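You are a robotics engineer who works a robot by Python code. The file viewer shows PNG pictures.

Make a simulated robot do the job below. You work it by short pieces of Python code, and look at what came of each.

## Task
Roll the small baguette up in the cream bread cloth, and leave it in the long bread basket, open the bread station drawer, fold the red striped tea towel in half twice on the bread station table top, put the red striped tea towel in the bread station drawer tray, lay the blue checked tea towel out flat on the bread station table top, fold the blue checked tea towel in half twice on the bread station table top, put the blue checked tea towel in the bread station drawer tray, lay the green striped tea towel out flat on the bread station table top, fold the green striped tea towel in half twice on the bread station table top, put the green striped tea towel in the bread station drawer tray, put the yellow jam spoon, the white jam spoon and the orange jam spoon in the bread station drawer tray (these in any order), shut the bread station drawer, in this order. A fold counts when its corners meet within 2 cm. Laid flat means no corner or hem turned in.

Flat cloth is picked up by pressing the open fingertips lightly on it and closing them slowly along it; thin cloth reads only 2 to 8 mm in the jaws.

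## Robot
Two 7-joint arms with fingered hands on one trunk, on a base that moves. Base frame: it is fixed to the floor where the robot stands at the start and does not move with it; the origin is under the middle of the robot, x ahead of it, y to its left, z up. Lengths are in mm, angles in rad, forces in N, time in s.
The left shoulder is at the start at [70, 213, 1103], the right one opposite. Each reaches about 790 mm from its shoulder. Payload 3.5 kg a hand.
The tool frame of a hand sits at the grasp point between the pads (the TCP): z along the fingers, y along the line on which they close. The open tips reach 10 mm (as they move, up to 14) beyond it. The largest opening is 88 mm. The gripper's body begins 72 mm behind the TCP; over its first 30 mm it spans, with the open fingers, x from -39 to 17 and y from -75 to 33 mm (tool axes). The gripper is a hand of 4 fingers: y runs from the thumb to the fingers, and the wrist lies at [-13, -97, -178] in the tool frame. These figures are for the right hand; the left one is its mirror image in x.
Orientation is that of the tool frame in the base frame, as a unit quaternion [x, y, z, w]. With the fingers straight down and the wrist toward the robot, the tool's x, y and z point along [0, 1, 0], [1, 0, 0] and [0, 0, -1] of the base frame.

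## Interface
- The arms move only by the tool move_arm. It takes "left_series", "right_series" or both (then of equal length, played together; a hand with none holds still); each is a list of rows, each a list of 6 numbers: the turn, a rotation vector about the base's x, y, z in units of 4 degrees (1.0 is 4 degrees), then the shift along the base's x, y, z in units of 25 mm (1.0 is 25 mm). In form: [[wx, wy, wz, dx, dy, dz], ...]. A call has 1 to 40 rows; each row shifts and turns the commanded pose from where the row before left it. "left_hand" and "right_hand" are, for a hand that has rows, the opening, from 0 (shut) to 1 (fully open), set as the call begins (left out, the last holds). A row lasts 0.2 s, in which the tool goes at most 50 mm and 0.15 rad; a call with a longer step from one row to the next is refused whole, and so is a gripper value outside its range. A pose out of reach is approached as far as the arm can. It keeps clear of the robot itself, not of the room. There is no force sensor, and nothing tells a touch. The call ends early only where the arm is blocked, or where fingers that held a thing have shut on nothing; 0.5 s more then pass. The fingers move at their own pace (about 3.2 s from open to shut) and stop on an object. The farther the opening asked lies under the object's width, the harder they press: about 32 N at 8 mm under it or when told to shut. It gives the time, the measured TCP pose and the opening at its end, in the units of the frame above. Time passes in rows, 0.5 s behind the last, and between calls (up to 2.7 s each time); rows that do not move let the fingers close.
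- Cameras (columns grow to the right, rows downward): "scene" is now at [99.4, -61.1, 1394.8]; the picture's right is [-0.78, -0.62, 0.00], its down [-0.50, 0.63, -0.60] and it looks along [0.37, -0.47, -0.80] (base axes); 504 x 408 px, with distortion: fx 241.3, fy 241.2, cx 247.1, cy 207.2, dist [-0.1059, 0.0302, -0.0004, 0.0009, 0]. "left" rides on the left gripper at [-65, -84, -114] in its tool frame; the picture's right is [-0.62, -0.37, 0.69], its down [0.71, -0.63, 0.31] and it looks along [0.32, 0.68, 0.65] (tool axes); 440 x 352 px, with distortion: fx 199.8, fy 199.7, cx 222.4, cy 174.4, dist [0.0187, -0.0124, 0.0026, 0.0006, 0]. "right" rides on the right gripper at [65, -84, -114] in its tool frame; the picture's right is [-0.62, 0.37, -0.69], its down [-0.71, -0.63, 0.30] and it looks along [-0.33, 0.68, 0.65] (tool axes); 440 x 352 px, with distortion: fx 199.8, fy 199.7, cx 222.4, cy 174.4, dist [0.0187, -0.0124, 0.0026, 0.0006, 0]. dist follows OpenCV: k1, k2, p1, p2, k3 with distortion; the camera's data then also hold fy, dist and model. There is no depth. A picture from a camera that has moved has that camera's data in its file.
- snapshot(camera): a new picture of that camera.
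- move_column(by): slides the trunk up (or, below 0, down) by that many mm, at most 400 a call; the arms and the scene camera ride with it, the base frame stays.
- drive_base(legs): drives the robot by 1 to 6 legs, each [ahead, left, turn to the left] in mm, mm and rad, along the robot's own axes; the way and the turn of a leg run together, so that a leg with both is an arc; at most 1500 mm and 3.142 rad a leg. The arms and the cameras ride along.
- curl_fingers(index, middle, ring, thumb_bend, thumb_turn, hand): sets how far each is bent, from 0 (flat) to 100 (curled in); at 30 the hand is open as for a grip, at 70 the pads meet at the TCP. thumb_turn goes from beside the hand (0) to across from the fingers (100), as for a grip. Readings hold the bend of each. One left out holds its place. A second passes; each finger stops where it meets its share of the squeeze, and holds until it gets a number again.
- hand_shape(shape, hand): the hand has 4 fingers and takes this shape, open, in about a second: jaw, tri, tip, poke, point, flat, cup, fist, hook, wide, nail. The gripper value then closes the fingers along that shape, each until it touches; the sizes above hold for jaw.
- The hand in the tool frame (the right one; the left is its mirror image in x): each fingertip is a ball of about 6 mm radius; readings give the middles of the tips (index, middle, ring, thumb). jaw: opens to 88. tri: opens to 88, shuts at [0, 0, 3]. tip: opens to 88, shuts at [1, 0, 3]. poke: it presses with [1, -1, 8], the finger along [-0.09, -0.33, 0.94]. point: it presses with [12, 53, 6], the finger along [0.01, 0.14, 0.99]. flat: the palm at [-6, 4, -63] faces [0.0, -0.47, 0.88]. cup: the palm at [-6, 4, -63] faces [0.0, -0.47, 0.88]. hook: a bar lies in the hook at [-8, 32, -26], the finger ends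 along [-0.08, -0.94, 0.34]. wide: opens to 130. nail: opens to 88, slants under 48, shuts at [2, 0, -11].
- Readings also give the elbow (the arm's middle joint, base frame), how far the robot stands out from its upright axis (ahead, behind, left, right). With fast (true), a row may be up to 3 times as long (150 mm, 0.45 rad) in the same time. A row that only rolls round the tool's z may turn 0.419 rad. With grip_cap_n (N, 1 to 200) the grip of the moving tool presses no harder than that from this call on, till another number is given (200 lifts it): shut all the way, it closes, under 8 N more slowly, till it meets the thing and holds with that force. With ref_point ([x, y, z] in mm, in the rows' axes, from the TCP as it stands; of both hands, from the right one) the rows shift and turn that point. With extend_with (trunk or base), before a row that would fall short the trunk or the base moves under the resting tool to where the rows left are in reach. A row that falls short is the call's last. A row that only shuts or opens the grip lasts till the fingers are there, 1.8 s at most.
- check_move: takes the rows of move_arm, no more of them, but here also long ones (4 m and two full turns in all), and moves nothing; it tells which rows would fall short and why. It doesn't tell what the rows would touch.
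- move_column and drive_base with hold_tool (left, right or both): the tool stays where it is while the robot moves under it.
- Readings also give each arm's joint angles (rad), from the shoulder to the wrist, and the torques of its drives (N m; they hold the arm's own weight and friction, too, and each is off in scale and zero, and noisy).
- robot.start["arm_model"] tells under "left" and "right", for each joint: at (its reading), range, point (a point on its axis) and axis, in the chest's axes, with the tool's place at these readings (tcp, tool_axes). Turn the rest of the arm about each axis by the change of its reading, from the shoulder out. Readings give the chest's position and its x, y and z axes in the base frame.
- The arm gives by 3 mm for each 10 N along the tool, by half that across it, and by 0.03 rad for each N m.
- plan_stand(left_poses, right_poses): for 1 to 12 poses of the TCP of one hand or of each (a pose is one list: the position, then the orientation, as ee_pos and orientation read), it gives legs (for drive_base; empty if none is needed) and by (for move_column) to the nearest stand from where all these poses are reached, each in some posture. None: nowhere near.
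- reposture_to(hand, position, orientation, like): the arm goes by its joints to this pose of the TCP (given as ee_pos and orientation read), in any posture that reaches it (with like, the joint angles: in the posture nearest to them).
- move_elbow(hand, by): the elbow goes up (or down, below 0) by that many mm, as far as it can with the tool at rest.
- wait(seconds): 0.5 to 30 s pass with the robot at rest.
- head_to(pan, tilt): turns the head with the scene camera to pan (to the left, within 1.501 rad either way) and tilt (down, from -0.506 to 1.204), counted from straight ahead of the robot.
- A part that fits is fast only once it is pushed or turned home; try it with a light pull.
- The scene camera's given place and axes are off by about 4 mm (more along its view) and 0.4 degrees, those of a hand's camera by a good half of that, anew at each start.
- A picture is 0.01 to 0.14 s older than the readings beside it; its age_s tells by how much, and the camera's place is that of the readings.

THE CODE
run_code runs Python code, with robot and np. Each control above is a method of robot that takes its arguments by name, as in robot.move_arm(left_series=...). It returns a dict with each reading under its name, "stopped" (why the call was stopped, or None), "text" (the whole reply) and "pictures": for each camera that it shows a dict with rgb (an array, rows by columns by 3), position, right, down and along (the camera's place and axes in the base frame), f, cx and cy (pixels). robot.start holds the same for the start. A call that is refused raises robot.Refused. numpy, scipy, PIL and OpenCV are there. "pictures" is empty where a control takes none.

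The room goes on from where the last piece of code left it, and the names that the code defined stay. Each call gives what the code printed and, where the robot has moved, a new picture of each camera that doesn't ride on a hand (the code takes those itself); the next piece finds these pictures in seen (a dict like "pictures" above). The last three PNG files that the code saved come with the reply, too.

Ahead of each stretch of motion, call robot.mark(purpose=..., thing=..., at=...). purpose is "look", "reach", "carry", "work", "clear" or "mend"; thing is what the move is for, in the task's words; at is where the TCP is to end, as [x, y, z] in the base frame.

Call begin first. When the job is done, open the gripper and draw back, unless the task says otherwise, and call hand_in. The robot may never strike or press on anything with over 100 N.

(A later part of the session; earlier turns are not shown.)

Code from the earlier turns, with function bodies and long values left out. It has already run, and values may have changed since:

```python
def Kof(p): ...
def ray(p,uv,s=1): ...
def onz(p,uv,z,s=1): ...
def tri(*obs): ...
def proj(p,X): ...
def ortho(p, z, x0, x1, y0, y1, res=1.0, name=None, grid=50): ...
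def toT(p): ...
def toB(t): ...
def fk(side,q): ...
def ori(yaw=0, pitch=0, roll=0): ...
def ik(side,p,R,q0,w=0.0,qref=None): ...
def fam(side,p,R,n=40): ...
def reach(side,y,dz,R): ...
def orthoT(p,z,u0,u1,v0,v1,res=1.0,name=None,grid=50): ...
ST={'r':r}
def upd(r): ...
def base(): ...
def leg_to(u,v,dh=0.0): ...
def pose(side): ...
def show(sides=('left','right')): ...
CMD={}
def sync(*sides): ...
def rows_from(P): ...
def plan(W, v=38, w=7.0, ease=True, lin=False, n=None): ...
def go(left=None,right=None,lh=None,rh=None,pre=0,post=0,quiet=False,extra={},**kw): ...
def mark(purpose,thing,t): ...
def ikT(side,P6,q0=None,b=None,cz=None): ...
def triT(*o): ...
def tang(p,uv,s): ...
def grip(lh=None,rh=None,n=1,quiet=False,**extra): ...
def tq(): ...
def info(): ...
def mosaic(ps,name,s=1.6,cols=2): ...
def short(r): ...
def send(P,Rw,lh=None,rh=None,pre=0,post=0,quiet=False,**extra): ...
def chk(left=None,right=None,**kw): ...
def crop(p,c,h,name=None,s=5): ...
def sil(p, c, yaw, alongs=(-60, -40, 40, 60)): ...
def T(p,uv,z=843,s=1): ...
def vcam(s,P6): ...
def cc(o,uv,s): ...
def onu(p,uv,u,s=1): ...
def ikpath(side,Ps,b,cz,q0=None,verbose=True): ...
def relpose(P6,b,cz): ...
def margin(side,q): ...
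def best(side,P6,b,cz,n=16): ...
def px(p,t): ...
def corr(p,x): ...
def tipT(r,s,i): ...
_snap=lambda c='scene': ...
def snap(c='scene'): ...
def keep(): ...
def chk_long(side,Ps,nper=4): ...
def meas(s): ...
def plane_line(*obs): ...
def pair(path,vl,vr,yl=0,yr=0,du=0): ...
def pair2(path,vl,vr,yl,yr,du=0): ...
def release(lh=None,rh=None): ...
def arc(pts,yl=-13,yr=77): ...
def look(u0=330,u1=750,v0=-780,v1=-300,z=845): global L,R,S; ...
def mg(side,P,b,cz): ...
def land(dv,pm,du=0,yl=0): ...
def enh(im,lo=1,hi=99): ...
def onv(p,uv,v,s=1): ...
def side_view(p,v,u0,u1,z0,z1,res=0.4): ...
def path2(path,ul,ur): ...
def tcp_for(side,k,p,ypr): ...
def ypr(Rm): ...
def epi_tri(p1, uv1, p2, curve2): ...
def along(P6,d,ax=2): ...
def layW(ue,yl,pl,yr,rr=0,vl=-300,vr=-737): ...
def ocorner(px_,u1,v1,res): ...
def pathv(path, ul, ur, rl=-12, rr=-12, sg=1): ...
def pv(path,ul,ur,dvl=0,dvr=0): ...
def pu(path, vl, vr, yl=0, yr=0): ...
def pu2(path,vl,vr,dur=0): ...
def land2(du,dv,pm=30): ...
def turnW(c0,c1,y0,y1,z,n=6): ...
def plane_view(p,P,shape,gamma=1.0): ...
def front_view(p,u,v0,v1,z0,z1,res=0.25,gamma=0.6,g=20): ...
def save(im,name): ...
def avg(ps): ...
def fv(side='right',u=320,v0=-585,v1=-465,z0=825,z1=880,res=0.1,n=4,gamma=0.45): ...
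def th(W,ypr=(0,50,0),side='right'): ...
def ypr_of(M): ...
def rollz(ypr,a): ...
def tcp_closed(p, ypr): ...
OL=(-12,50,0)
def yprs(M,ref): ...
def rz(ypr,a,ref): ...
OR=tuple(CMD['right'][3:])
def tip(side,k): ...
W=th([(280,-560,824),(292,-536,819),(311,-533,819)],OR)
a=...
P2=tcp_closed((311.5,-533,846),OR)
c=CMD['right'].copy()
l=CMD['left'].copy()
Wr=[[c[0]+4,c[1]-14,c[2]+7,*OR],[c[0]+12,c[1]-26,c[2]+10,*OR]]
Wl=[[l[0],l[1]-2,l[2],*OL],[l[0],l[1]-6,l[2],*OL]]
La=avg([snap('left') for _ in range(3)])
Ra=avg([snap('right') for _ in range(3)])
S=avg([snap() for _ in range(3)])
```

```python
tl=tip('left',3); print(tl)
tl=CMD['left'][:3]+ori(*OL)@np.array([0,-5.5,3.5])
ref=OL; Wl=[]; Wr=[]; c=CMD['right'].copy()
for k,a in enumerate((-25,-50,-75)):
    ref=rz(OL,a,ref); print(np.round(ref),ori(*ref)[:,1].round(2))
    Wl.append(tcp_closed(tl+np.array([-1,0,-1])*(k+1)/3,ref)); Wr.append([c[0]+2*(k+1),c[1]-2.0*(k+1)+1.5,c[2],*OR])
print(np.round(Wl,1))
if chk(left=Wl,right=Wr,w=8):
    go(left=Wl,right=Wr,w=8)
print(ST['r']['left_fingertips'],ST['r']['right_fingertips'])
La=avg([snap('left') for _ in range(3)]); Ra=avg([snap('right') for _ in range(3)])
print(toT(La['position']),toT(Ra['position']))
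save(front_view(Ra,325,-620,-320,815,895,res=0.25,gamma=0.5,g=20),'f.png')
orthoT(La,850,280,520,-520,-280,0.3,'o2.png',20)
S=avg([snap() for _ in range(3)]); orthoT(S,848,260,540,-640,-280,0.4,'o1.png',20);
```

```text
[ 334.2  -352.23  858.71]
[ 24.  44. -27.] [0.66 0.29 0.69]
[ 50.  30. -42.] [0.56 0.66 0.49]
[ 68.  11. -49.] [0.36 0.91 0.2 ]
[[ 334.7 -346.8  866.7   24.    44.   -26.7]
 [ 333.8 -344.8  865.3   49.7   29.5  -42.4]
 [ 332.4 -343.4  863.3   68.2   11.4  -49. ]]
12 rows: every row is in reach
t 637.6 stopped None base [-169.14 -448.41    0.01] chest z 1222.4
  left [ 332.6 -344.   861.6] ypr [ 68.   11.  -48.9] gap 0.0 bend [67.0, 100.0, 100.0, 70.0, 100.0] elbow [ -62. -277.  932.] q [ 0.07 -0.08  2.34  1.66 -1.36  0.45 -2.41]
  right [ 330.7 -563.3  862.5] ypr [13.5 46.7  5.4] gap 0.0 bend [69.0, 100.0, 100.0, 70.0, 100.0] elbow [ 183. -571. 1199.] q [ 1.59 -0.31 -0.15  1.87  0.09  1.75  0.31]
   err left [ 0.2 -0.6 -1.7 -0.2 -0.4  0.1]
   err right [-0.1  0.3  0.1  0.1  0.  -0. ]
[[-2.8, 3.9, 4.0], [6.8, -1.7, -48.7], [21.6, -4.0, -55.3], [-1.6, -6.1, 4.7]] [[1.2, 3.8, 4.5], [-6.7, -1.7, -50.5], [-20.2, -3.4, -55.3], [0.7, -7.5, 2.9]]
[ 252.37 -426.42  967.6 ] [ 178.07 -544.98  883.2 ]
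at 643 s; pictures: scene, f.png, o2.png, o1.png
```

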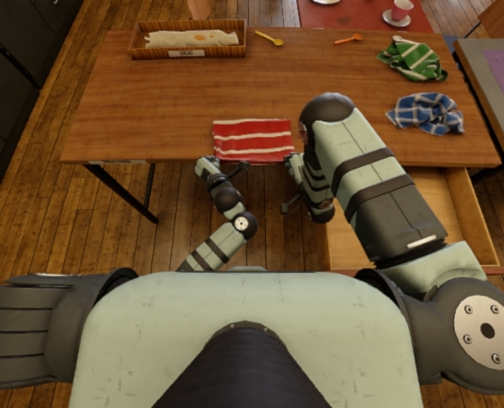

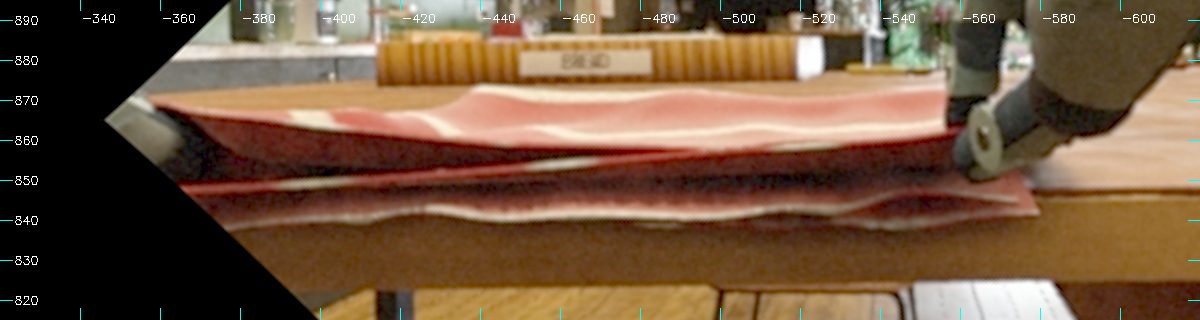

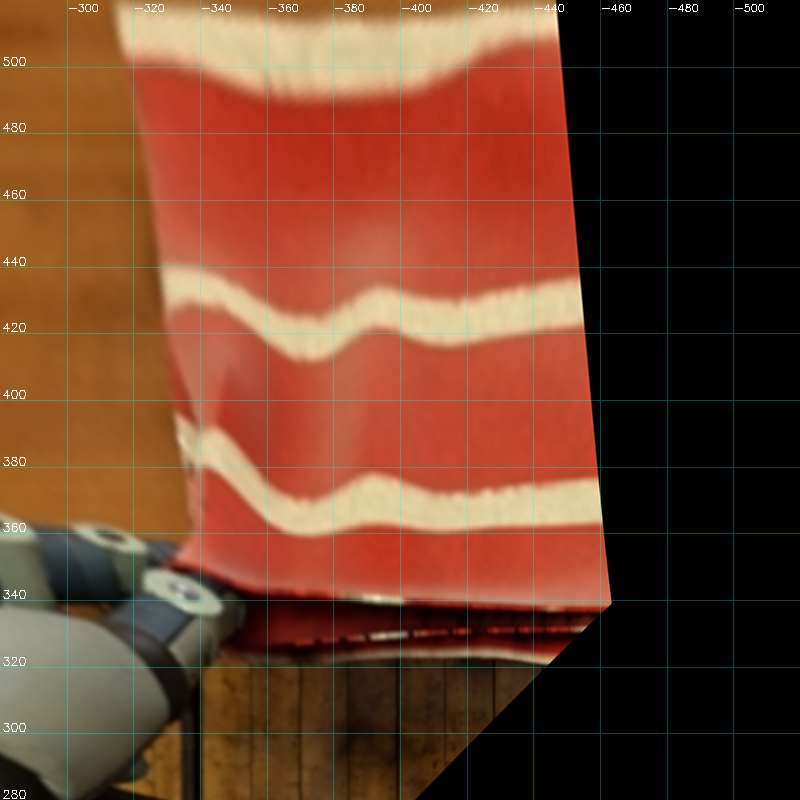

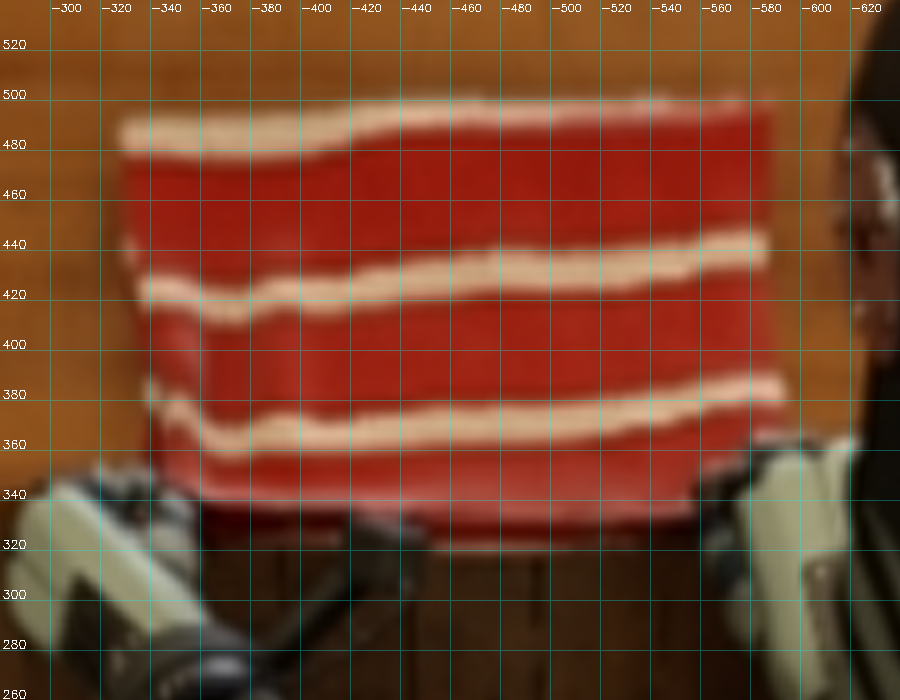

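```python
Oc=tuple(CMD['left'][3:]); tl=tip('left',3)
def tcp_open(p,ypr,g): return list(np.array(p,float)-ori(*ypr)@np.array([0,-(6+44*g),2.5]))+list(ypr)
mark('work','red striped tea towel',[334,-353,866])
go(left=[tcp_open(tl+[0,-3,0],Oc,0.28)],lh=0.28,n=5,post=2,quiet=True)
print(ST['r']['left_fingertips'],tip('left',3))
W=[tcp_open((333,-356,857),(49.7,29.5,-42.4),0.28),tcp_open((334,-362,856.5),(24,44,-26.7),0.28),tcp_open((335,-368,856),OL,0.28)]
if chk(left=W,w=14):
    go(left=W,w=14)
La=avg([snap('left') for _ in range(3)]); Ra=avg([snap('right') for _ in range(3)])
save(np.vstack([front_view(La,325,-480,-300,825,895,res=0.15,gamma=0.5,g=10),front_view(Ra,325,-620,-320,815,895,res=0.25,gamma=0.5,g=20)]),'f.png')
S=avg([snap() for _ in range(3)]); orthoT(S,848,260,540,-640,-280,0.4,'o1.png',20);
```

```text
[[-0.6, 18.2, 4.4], [6.8, -3.0, -40.1], [21.3, -6.2, -46.6], [-1.0, -19.1, 3.0]] [ 335.76 -356.04  858.19]
12 rows: every row is in reach
t 647.8 stopped None base [-169.14 -448.41    0.01] chest z 1223.1
  left [ 344.8 -370.1  870.5] ypr [-11.9  49.9  -0.1] gap 24.6 bend [57.0, 93.0, 95.0, 59.0, 100.0] elbow [ -24. -111.  964.] q [ 0.25  0.51  1.97  1.75 -0.86  0.27 -2.72]
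   err left [ 0.2 -0.  -1.1  0.1 -0.1 -0.1]
at 649 s; pictures: scene, f.png, o1.png
```

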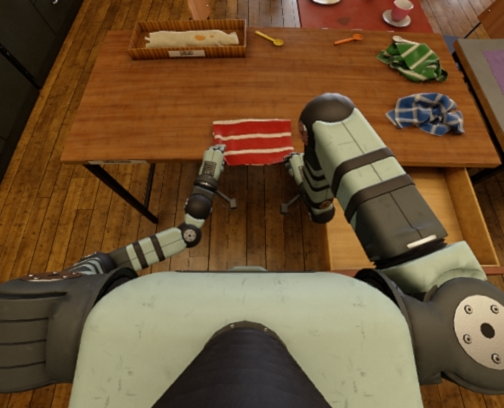

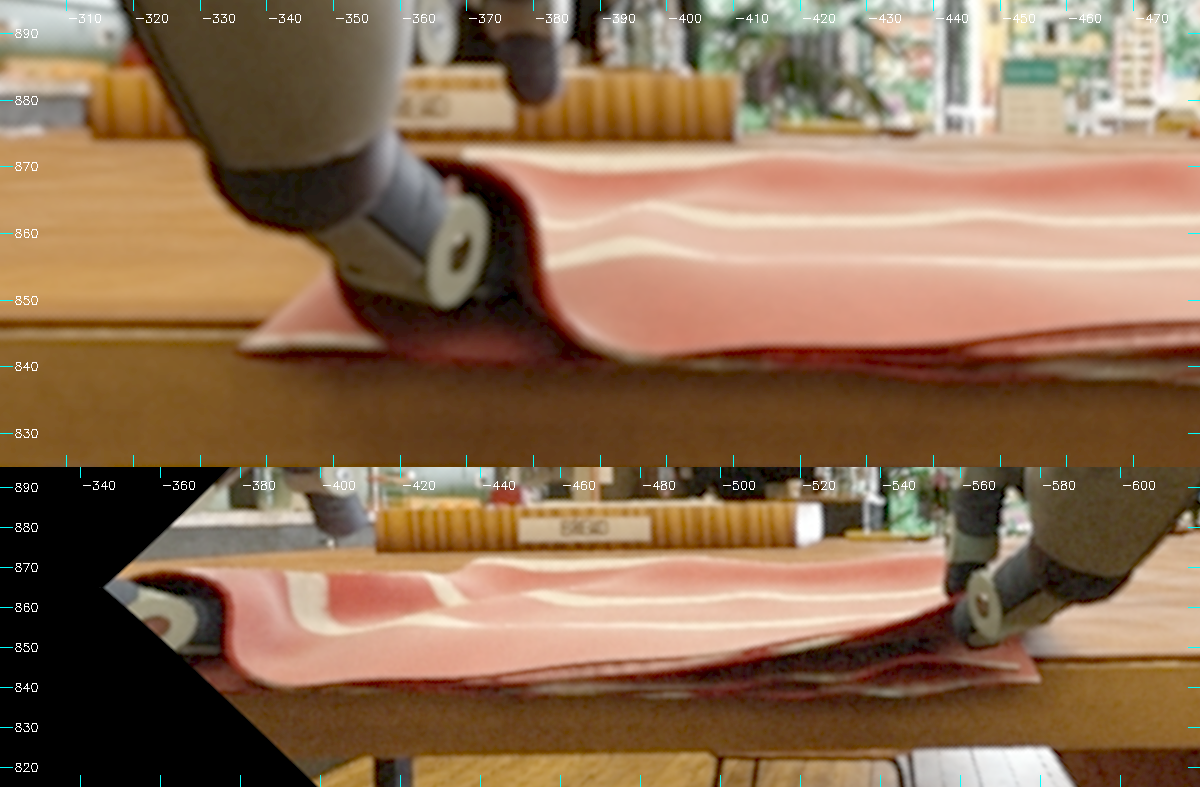

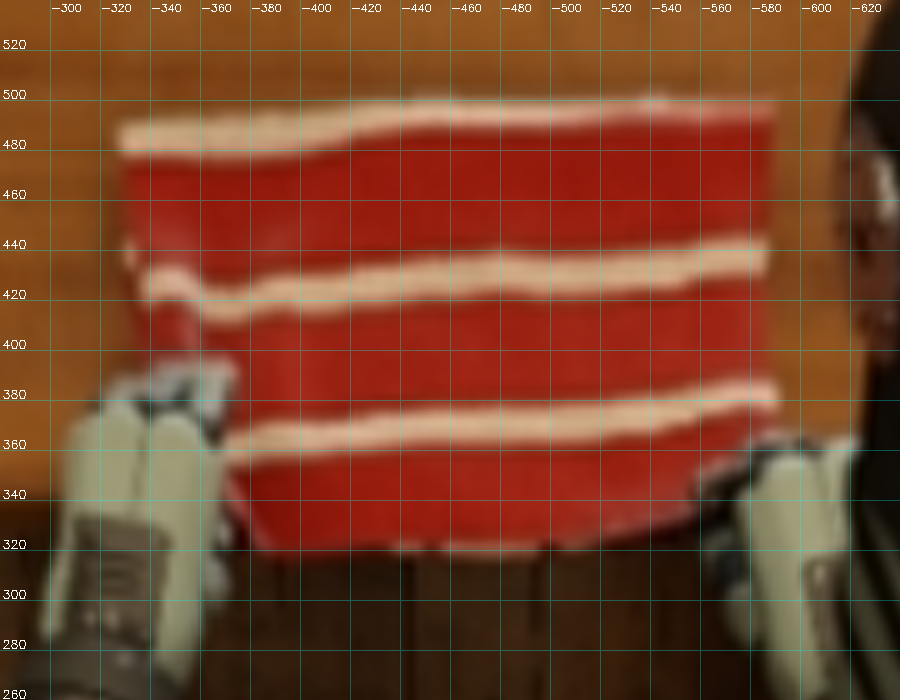

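```python
P2=tcp_closed((338,-371,861),OL)
go(left=[P2],lh=0.0,n=6,post=2,extra=dict(grip_cap_n=9),quiet=True)
grip(lh=0.0,grip_cap_n=9)
l=CMD['left'].copy()
go(left=[[l[0]-1,l[1]+22,l[2]-2,*OL]],v=7)
La=avg([snap('left') for _ in range(3)]); Ra=avg([snap('right') for _ in range(3)])
save(np.vstack([front_view(La,325,-480,-300,825,895,res=0.15,gamma=0.5,g=10),front_view(Ra,325,-620,-320,815,895,res=0.25,gamma=0.5,g=20)]),'f.png')
S=avg([snap() for _ in range(3)]); orthoT(S,848,260,540,-640,-280,0.4,'o1.png',20);
```

```text
t 652.6 stopped None base [-169.14 -448.41    0.01] chest z 1223.1
  left [ 339.6 -371.1  866.7] ypr [-11.8  49.9  -0.2] gap 0.0 bend [68.0, 100.0, 100.0, 70.0, 100.0] elbow [ -27. -111.  963.] q [ 0.24  0.51  1.96  1.75 -0.87  0.26 -2.72]
   tips [[-4.1, 4.3, 3.9], [7.5, -2.2, -50.2], [20.8, -3.9, -54.4], [0.0, -6.2, 3.7]] err [ 0.8  0.1 -0.8  0.2 -0.1 -0.2]
t 654.4 stopped None base [-169.14 -448.41    0.01] chest z 1223.1
  left [ 338.6 -349.6  864.2] ypr [-11.8  49.9  -0.2] gap 0.0 bend [68.0, 100.0, 100.0, 70.0, 100.0] elbow [-30. -94. 971.] q [ 0.24  0.57  1.96  1.76 -0.87  0.24 -2.67]
   err left [ 0.8 -0.4 -1.3  0.2 -0.1 -0.2]
at 659 s; pictures: scene, f.png, o1.png
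```

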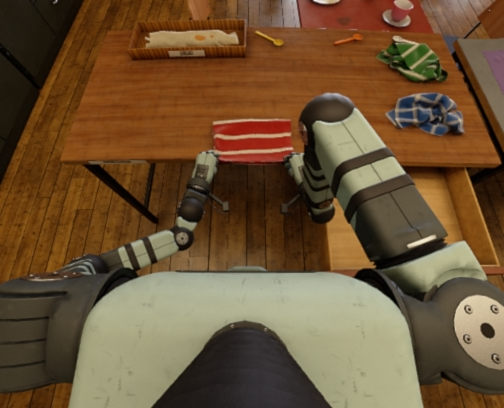

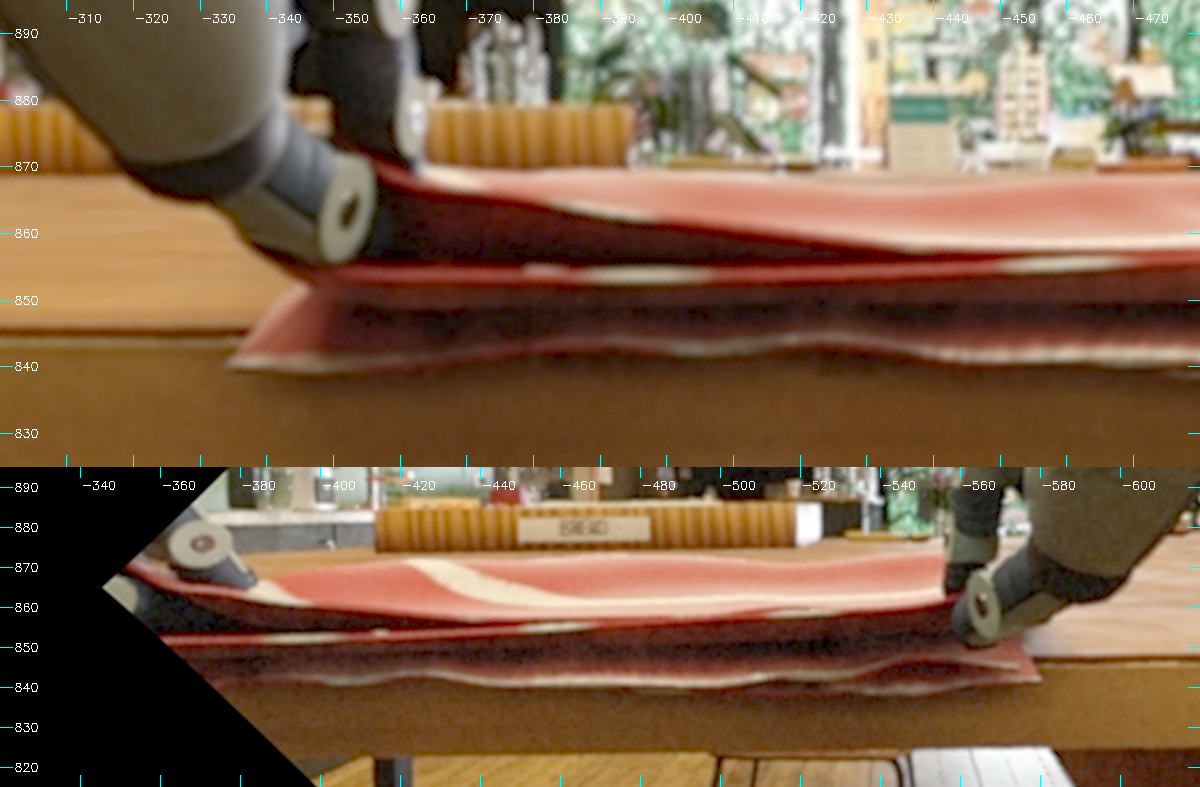

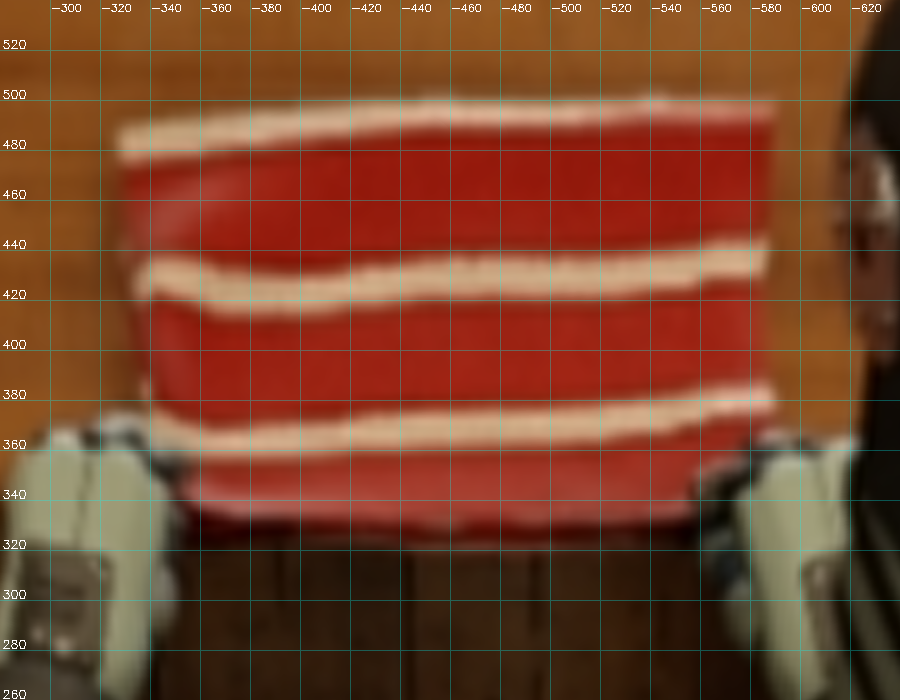

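```python
tl=CMD['left'][:3]+ori(*OL)@np.array([0,-5.5,3.5])
Wl=[tcp_closed(tl+[-1,1.5,0],(24,44,-26.7)),tcp_closed(tl+[-2,3,-0.5],(49.7,29.5,-42.4))]
go(left=Wl,w=10)
print(meas('right')-CMD['right'])
S=avg([snap() for _ in range(3)]); orthoT(S,848,260,540,-640,-280,0.4,'o2.png',20);
Oc=tuple(CMD['left'][3:]); tl=tip('left',3)
mark('clear','red striped tea towel',[300,-345,870])
go(left=[tcp_open(tl+[-1,-2,0],Oc,0.25)],lh=0.25,n=5,post=2,quiet=True)
W=[tcp_open(tl+[-18,-3,2],Oc,0.25),tcp_open(tl+[-45,8,4],(24,44,-26.7),0.25),tcp_open(tl+[-60,20,0],OL,0.25)]
go(left=W,v=15,quiet=True)
release(rh=0.5)
c=CMD['right']
go(right=[[c[0]-32,c[1]-12,c[2]-3,*OR]],v=12)
La=avg([snap('left') for _ in range(3)]); Ra=avg([snap('right') for _ in range(3)])
print(toT(La['position']),toT(Ra['position']))
save(np.vstack([front_view(La,325,-620,-320,815,895,res=0.25,gamma=0.5,g=20),front_view(Ra,330,-620,-500,830,875,res=0.1,gamma=0.5,g=10)]),'f.png')
S=avg([snap() for _ in range(3)]); orthoT(S,848,260,540,-640,-280,0.4,'o1.png',20);
```

```text
t 664.8 stopped None base [-169.14 -448.41    0.01] chest z 1223.0
  left [ 335.6 -342.4  862.3] ypr [ 49.7  29.4 -42.4] gap 0.0 bend [68.0, 100.0, 100.0, 70.0, 100.0] elbow [ -57. -208.  931.] q [ 0.1   0.16  2.17  1.69 -1.24  0.39 -2.47]
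   err left [ 0.1 -0.7 -1.2 -0.  -0.1  0. ]
[-0.02 -0.14  0.21  0.11  0.03 -0.04]
gaps 21.2 43.3
t 674.4 stopped None base [-169.14 -448.41    0.01] chest z 1222.7
  right [ 299.3 -575.2  859.9] ypr [13.6 46.6  5.4] gap 43.3 bend [50.0, 93.0, 95.0, 51.0, 100.0] elbow [ 183. -575. 1188.] q [ 1.55 -0.29 -0.16  1.95  0.09  1.87  0.3 ]
   err right [ 0.5  0.4  0.5  0.2  0.  -0.1]
[ 132.25 -362.95  880.7 ] [ 146.43 -556.8   880.6 ]
at 674 s; pictures: scene, o2.png, f.png, o1.png
```

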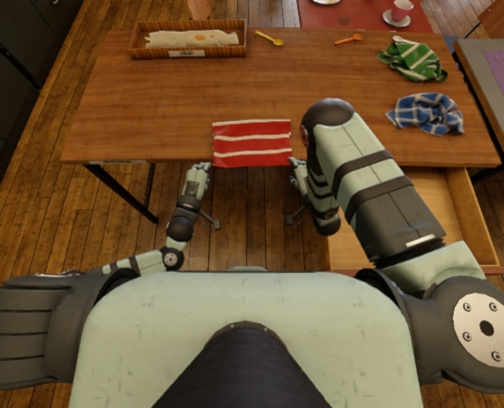

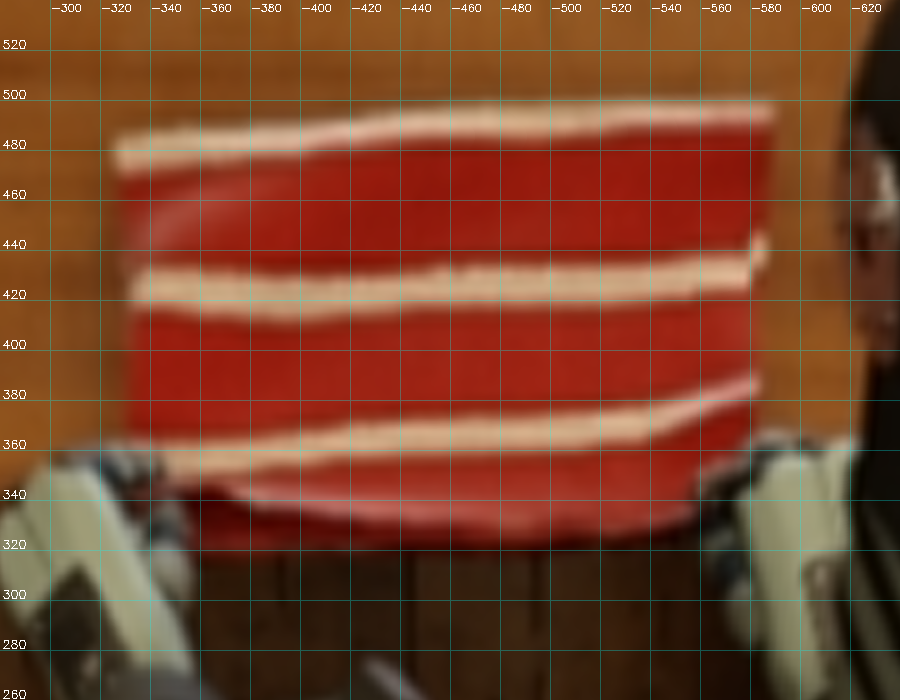

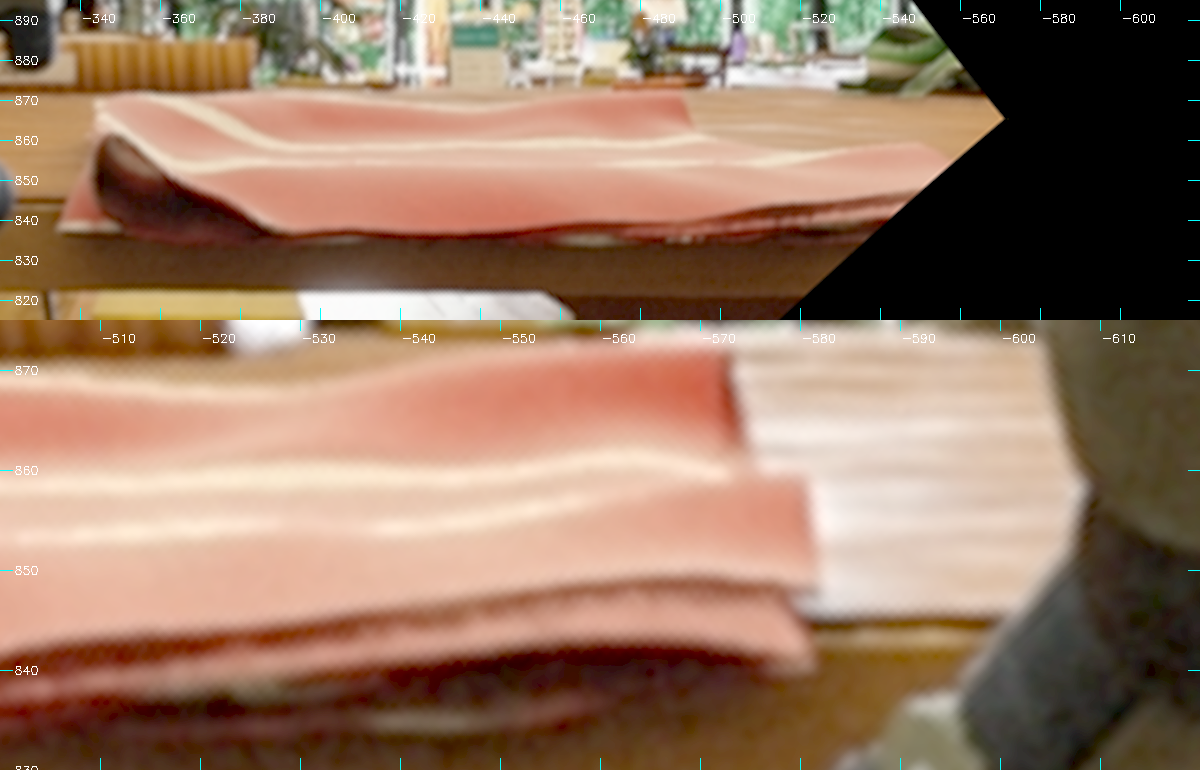

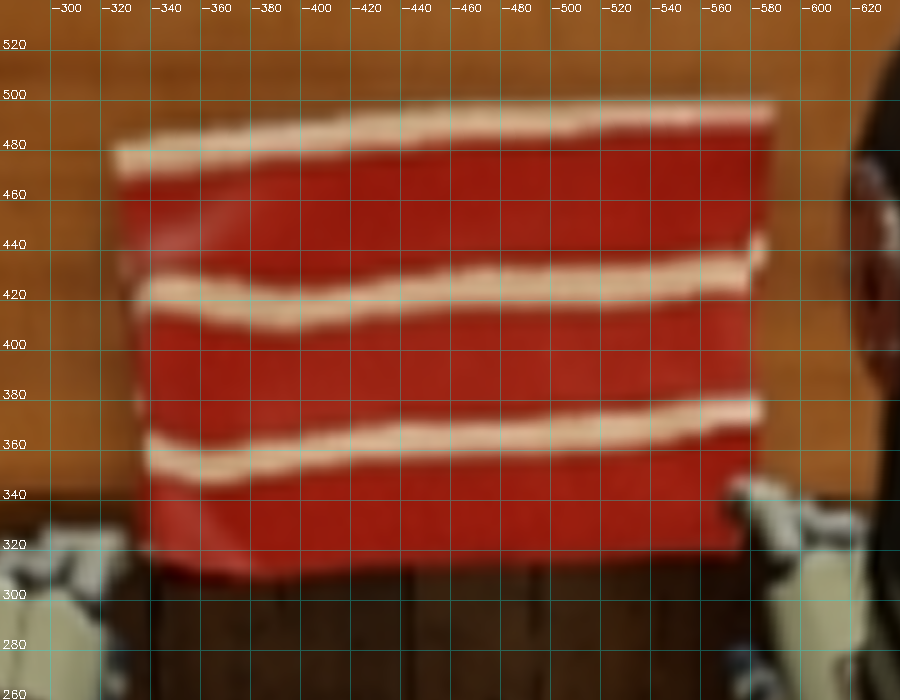

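```python
mark('reach','red striped tea towel',[350,-558,872])
Wl=[tcp_open(p,OL,0.5) for p in [(280,-360,832),(300,-388,823),(331,-392,823)]]
Wr=[tcp_open(p,OR,0.5) for p in [(288,-572,828),(305,-563,823),(332,-562,824)]]
if chk(left=Wl,right=Wr):
    go(left=Wl,right=Wr,lh=0.5,v=14)
    print(tip('left',3),tip('right',3))
    go(left=[tcp_open((331,-392,848),OL,0.5)],right=[tcp_open((332,-562,850),OR,0.5)],v=10)
    print(tip('left',3),tip('right',3))
La=avg([snap('left') for _ in range(3)]); Ra=avg([snap('right') for _ in range(3)])
save(np.vstack([front_view(La,330,-450,-330,830,880,res=0.1,gamma=0.5,g=10),front_view(Ra,330,-610,-490,830,880,res=0.1,gamma=0.5,g=10)]),'f.png')
S=avg([snap() for _ in range(3)]); orthoT(S,855,260,540,-640,-280,0.4,'o1.png',20);
```

```text
4 rows: every row is in reach
t 676.7 stopped None base [-169.14 -448.41    0.01] chest z 1222.7
  left [ 347.8 -395.2  845.7] ypr [-11.7  49.9  -0.2] gap 41.2 bend [50.0, 93.0, 95.0, 51.0, 100.0] elbow [ -21. -140.  953.] q [ 0.26  0.4   1.96  1.61 -0.87  0.21 -2.71]
  right [ 349.1 -558.   846.4] ypr [13.5 46.7  5.4] gap 43.3 bend [50.0, 93.0, 95.0, 51.0, 100.0] elbow [ 181. -571. 1186.] q [ 1.54 -0.31 -0.17  1.76  0.09  1.68  0.3 ]
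   err left [ 1.1  0.1 -0.4  0.3 -0.1 -0.2]
   err right [ 0.1  0.2  0.3  0.1  0.  -0. ]
[ 331.13 -391.99  821.59] [ 331.44 -562.35  823.79]
t 678.1 stopped None base [-169.14 -448.41    0.01] chest z 1222.2
  left [ 347.3 -395.3  870.7] ypr [-11.9  49.9  -0.1] gap 41.2 bend [50.0, 93.0, 95.0, 51.0, 100.0] elbow [ -21. -133.  955.] q [ 0.26  0.43  1.97  1.71 -0.87  0.28 -2.77]
  right [ 348.8 -558.3  872.2] ypr [13.4 46.7  5.4] gap 43.3 bend [50.0, 93.0, 95.0, 51.0, 100.0] elbow [ 182. -567. 1211.] q [ 1.63 -0.32 -0.16  1.86  0.08  1.69  0.32]
   err left [ 0.6  0.  -0.4  0.1 -0.1 -0.1]
   err right [-0.2 -0.1  0.1  0.   0.1 -0.1]
[ 330.64 -392.01  846.59] [ 331.19 -562.58  849.58]
at 678 s; pictures: scene, f.png, o1.png
```

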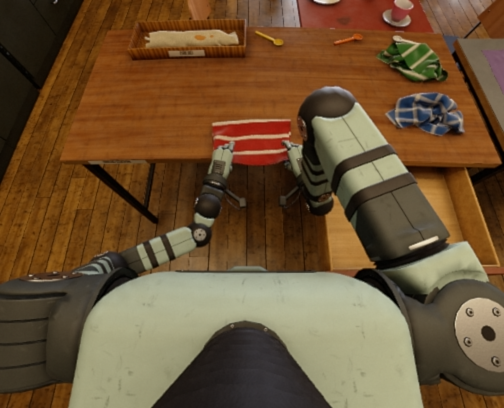

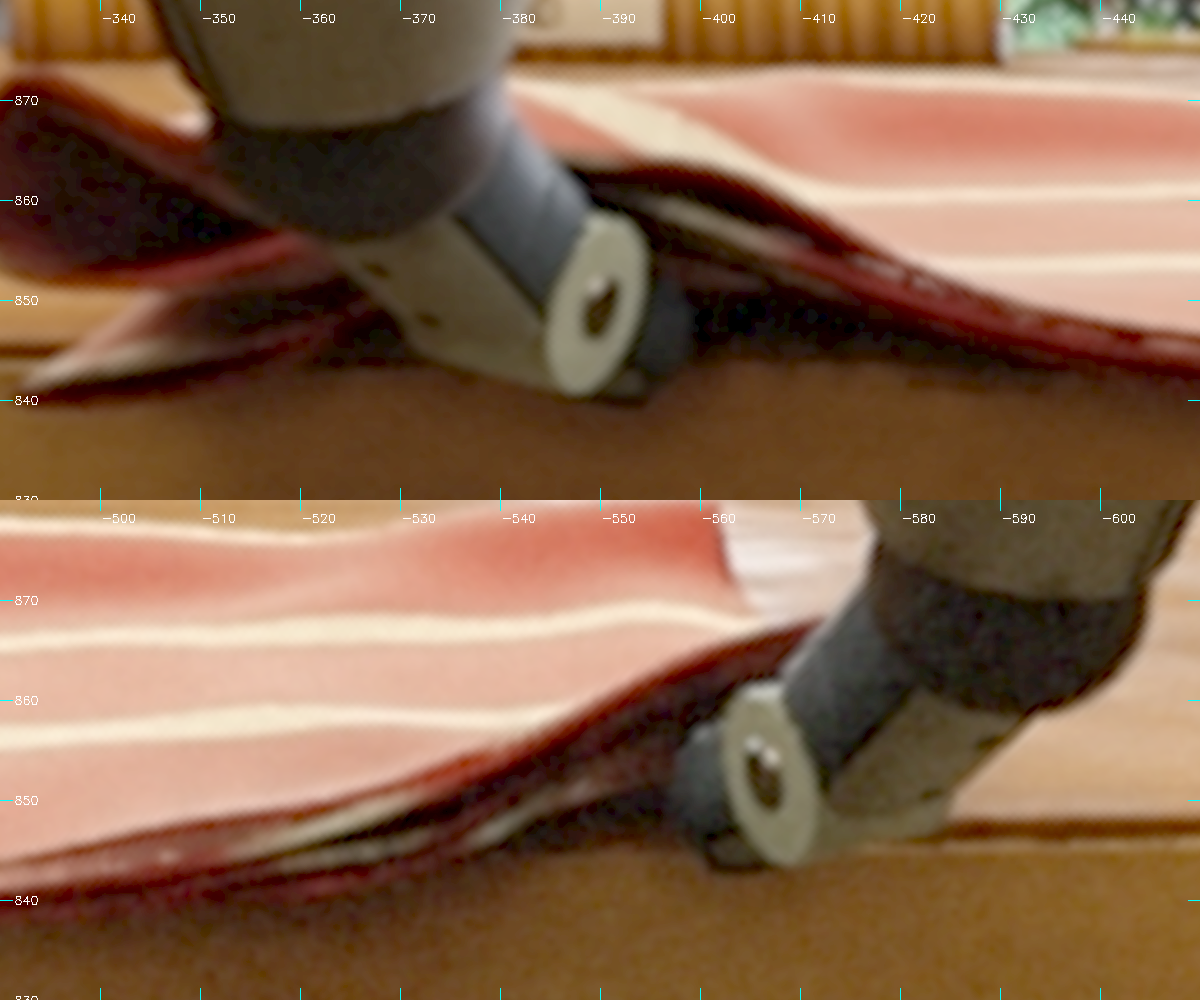

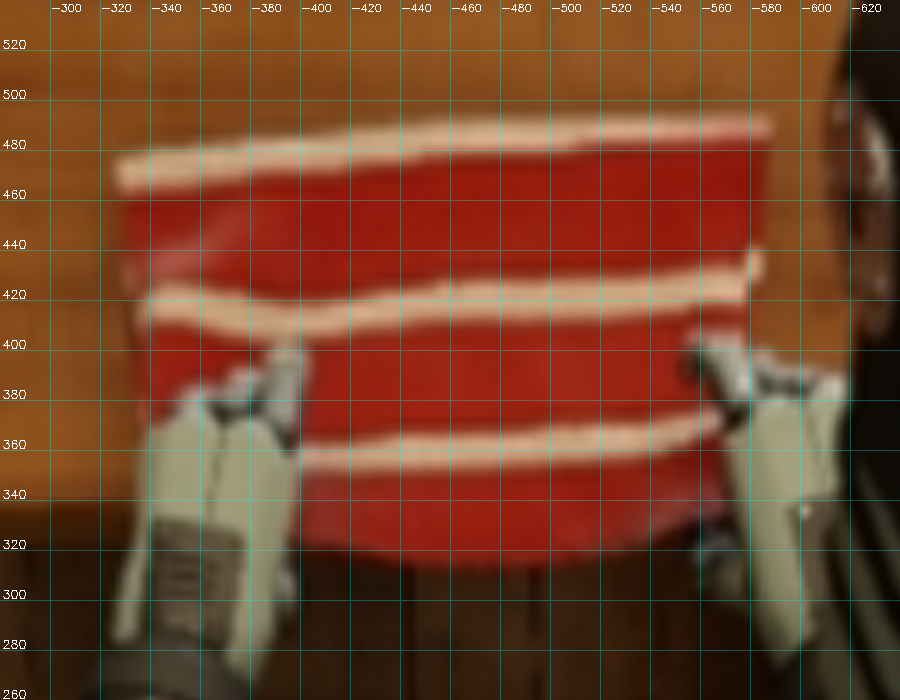

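```python
go(left=[tcp_closed((334,-392,851),OL)],right=[tcp_closed((332,-562,851),OR)],lh=0.0,rh=0.0,n=8,post=3,extra=dict(grip_cap_n=9),quiet=True)
grip(lh=0.0,rh=0.0,grip_cap_n=9)
mark('work','red striped tea towel',[318,-562,850])
go(left=[tcp_closed((320,-392,846),OL)],right=[tcp_closed((316,-562,845),OR)],v=8,quiet=True)
release(rh=0.5)
mark('reach','red striped tea towel',[350,-558,868])
go(right=[tcp_open(p,OR,0.5) for p in [(308,-561,819),(333,-561,820)]],v=12,quiet=True)
a=fv(u=318,v0=-610,v1=-490,z0=815,z1=865)
go(right=[tcp_open((332.5,-561,843),OR,0.5)],v=10,quiet=True)
print(tip('right',3))
save(np.vstack([a,fv(u=322,v0=-610,v1=-490,z0=825,z1=875)]),'f.png')
S=avg([snap() for _ in range(3)]); orthoT(S,850,260,540,-640,-280,0.4,'o1.png',20);
```

```text
t 681.8 stopped None base [-169.14 -448.41    0.01] chest z 1222.2
  left [ 336.3 -392.3  857.1] ypr [-11.8  49.8  -0.1] gap 0.0 bend [67.0, 100.0, 100.0, 70.0, 100.0] elbow [ -29. -132.  954.] q [ 0.23  0.44  1.95  1.7  -0.89  0.24 -2.76]
  right [ 333.4 -561.8  857.8] ypr [13.5 46.7  5.4] gap 0.0 bend [66.0, 100.0, 100.0, 70.0, 100.0] elbow [ 182. -571. 1195.] q [ 1.57 -0.31 -0.16  1.85  0.08  1.74  0.3 ]
   tips [[-1.4, 4.5, 3.6], [7.3, -1.9, -48.9], [21.4, -3.9, -54.6], [0.7, -8.8, 3.5]] err [ 1.5 -0.1 -0.4  0.2 -0.2 -0.1]
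   tips [[1.1, 5.0, 4.1], [-6.4, -2.8, -48.3], [-21.5, -4.1, -54.4], [-1.4, -8.5, 3.6]] err [ 0.1  0.2  0.4  0.1  0.  -0. ]
gaps 0.0 42.8
[ 331.43 -561.39  843.06]
at 687 s; pictures: scene, f.png, o1.png
```

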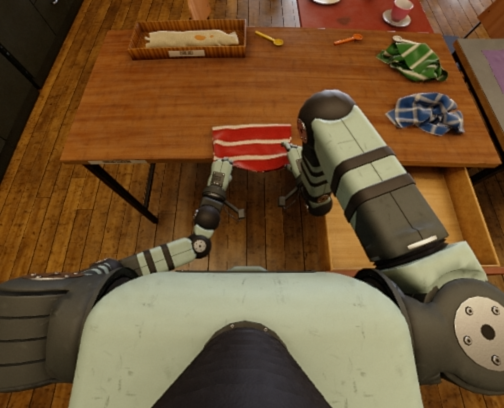

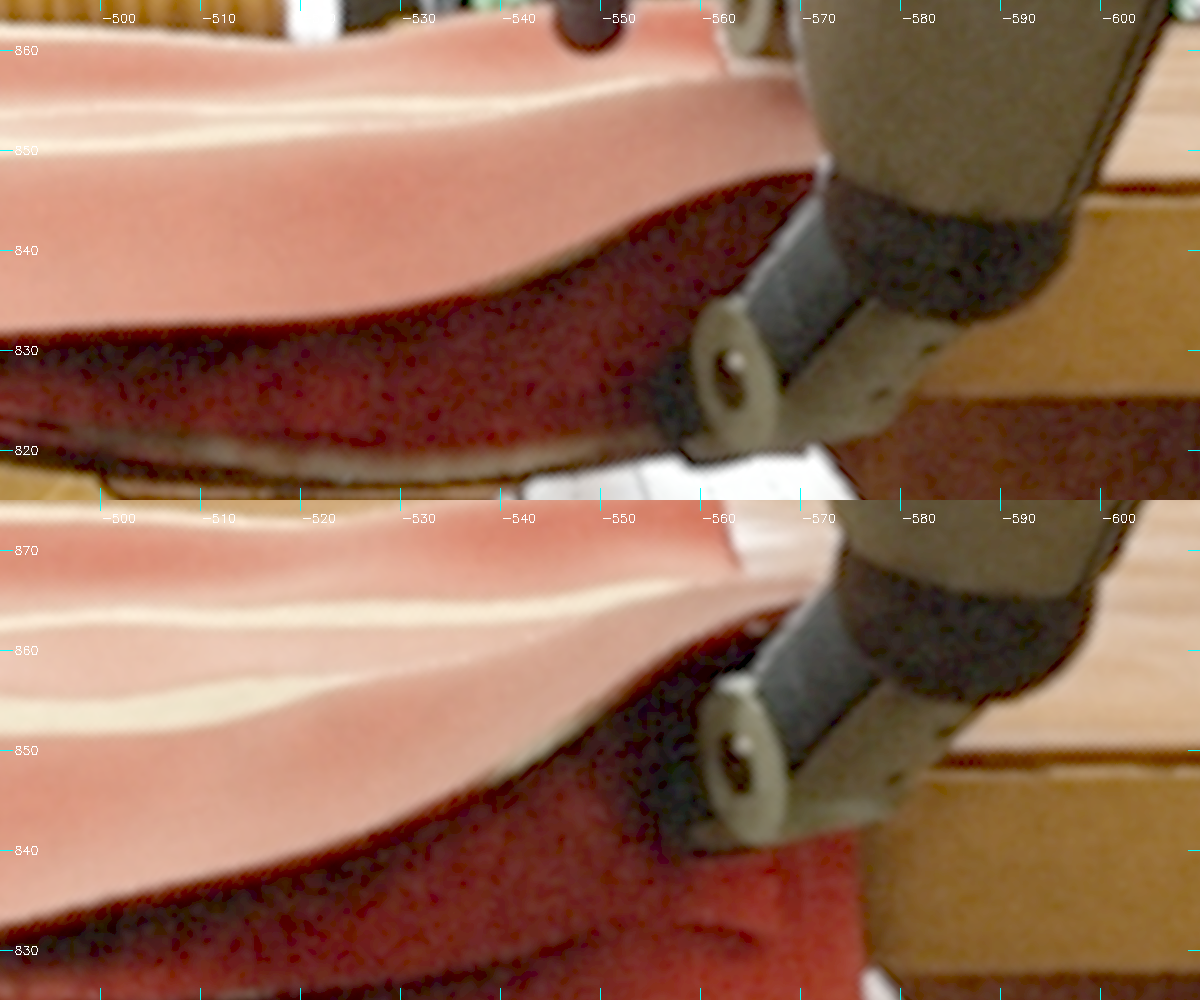

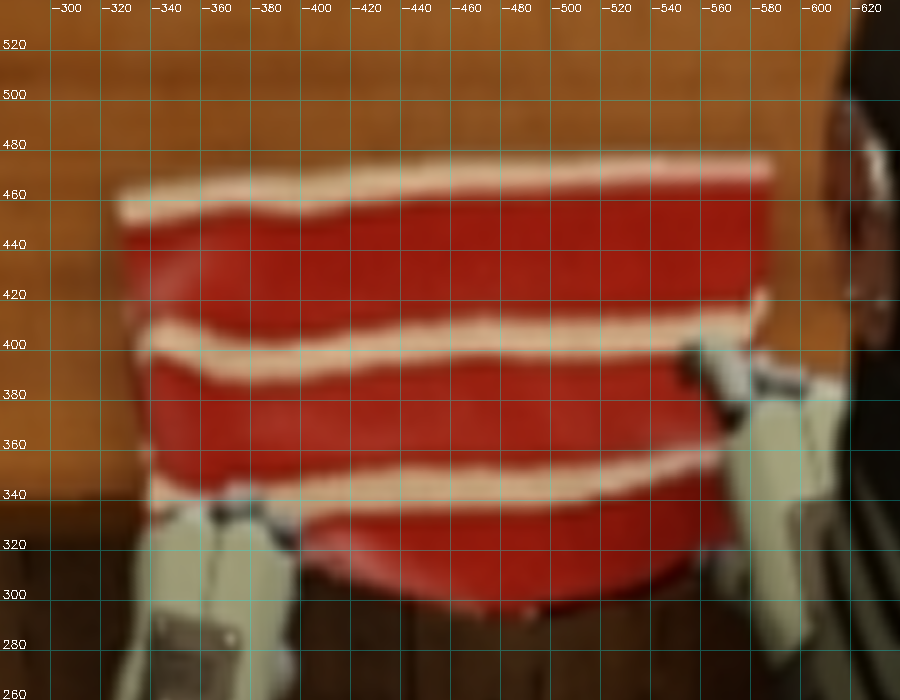

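```python
mark('mend','red striped tea towel',[305,-560,830])
go(right=[tcp_open(p,OR,0.5) for p in [(315,-561,836),(292,-563,826),(286,-565,806)]],v=14)
Ra=avg([snap('right') for _ in range(3)]); La=avg([snap('left') for _ in range(3)])
print(toT(La['position']),toT(Ra['position']))
save(np.vstack([front_view(La,315,-610,-370,795,870,res=0.2,gamma=0.5,g=10),front_view(Ra,315,-610,-370,795,870,res=0.2,gamma=0.5,g=10)]),'f.png')
S=avg([snap() for _ in range(3)]); orthoT(S,830,260,540,-640,-280,0.4,'o1.png',20);
```

```text
t 689.1 stopped None base [-169.14 -448.41    0.01] chest z 1222.2
  right [ 303.2 -561.8  828.1] ypr [13.6 46.6  5.4] gap 42.8 bend [50.0, 93.0, 95.0, 51.0, 100.0] elbow [ 179. -579. 1162.] q [ 1.46 -0.28 -0.14  1.82  0.09  1.82  0.26]
   err right [ 0.2 -0.6  0.   0.2  0.  -0.1]
[ 169.79 -426.74  861.2 ] [ 150.26 -543.24  848.7 ]
at 689 s; pictures: scene, f.png, o1.png
```

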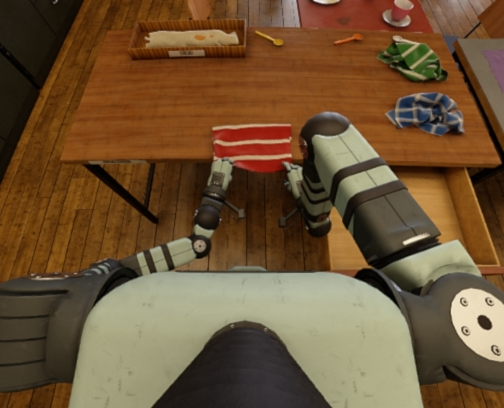

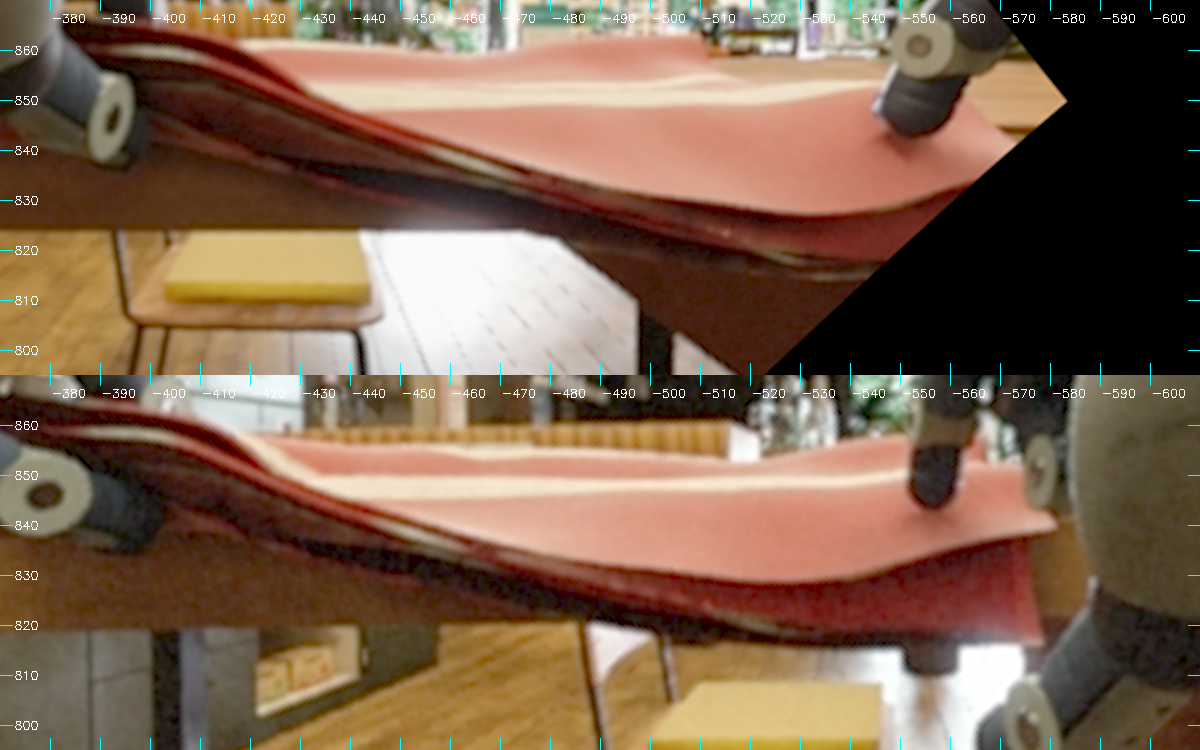

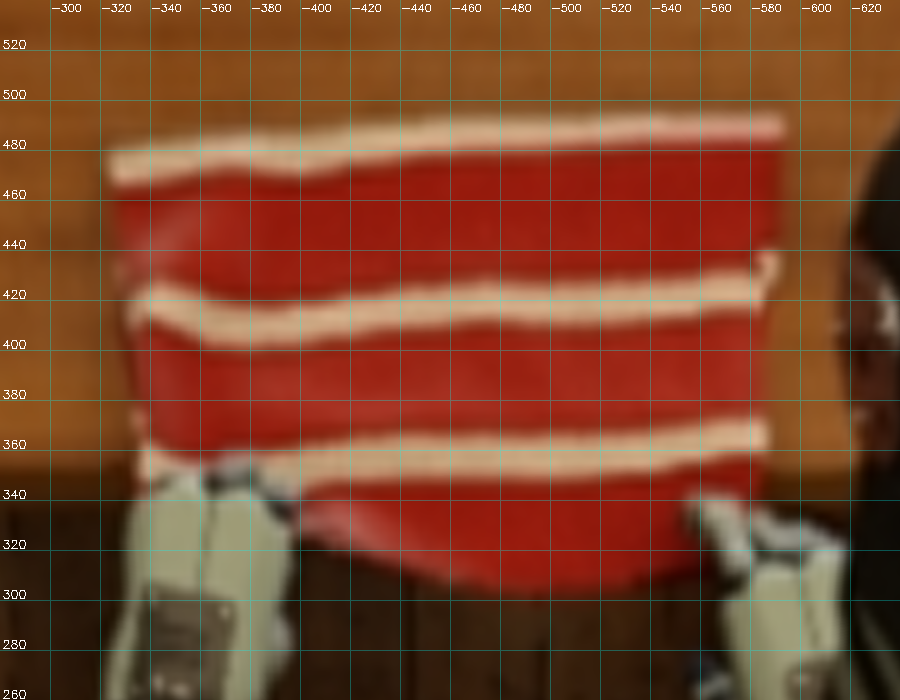

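```python
g=0.85
go(right=[tcp_open((290,-562,798),OR,g)],rh=g,n=6,post=1,quiet=True)
print(tip('right',3),tip('right',0))
go(right=[tcp_open((340,-560,798.5),OR,g)],v=14,quiet=True)
a=fv(u=330,v0=-610,v1=-490,z0=790,z1=850)
print(tip('right',3),tip('right',0),meas('right')-CMD['right'])
save(a,'f.png')
```

```text
[ 291.36 -561.95  798.78] [ 348.97 -547.75  862.  ]
[ 341.15 -560.18  799.34] [ 398.66 -545.95  862.64] [ 0.41  0.08  1.04  0.15  0.11 -0.15]
at 692 s; pictures: scene, f.png
```

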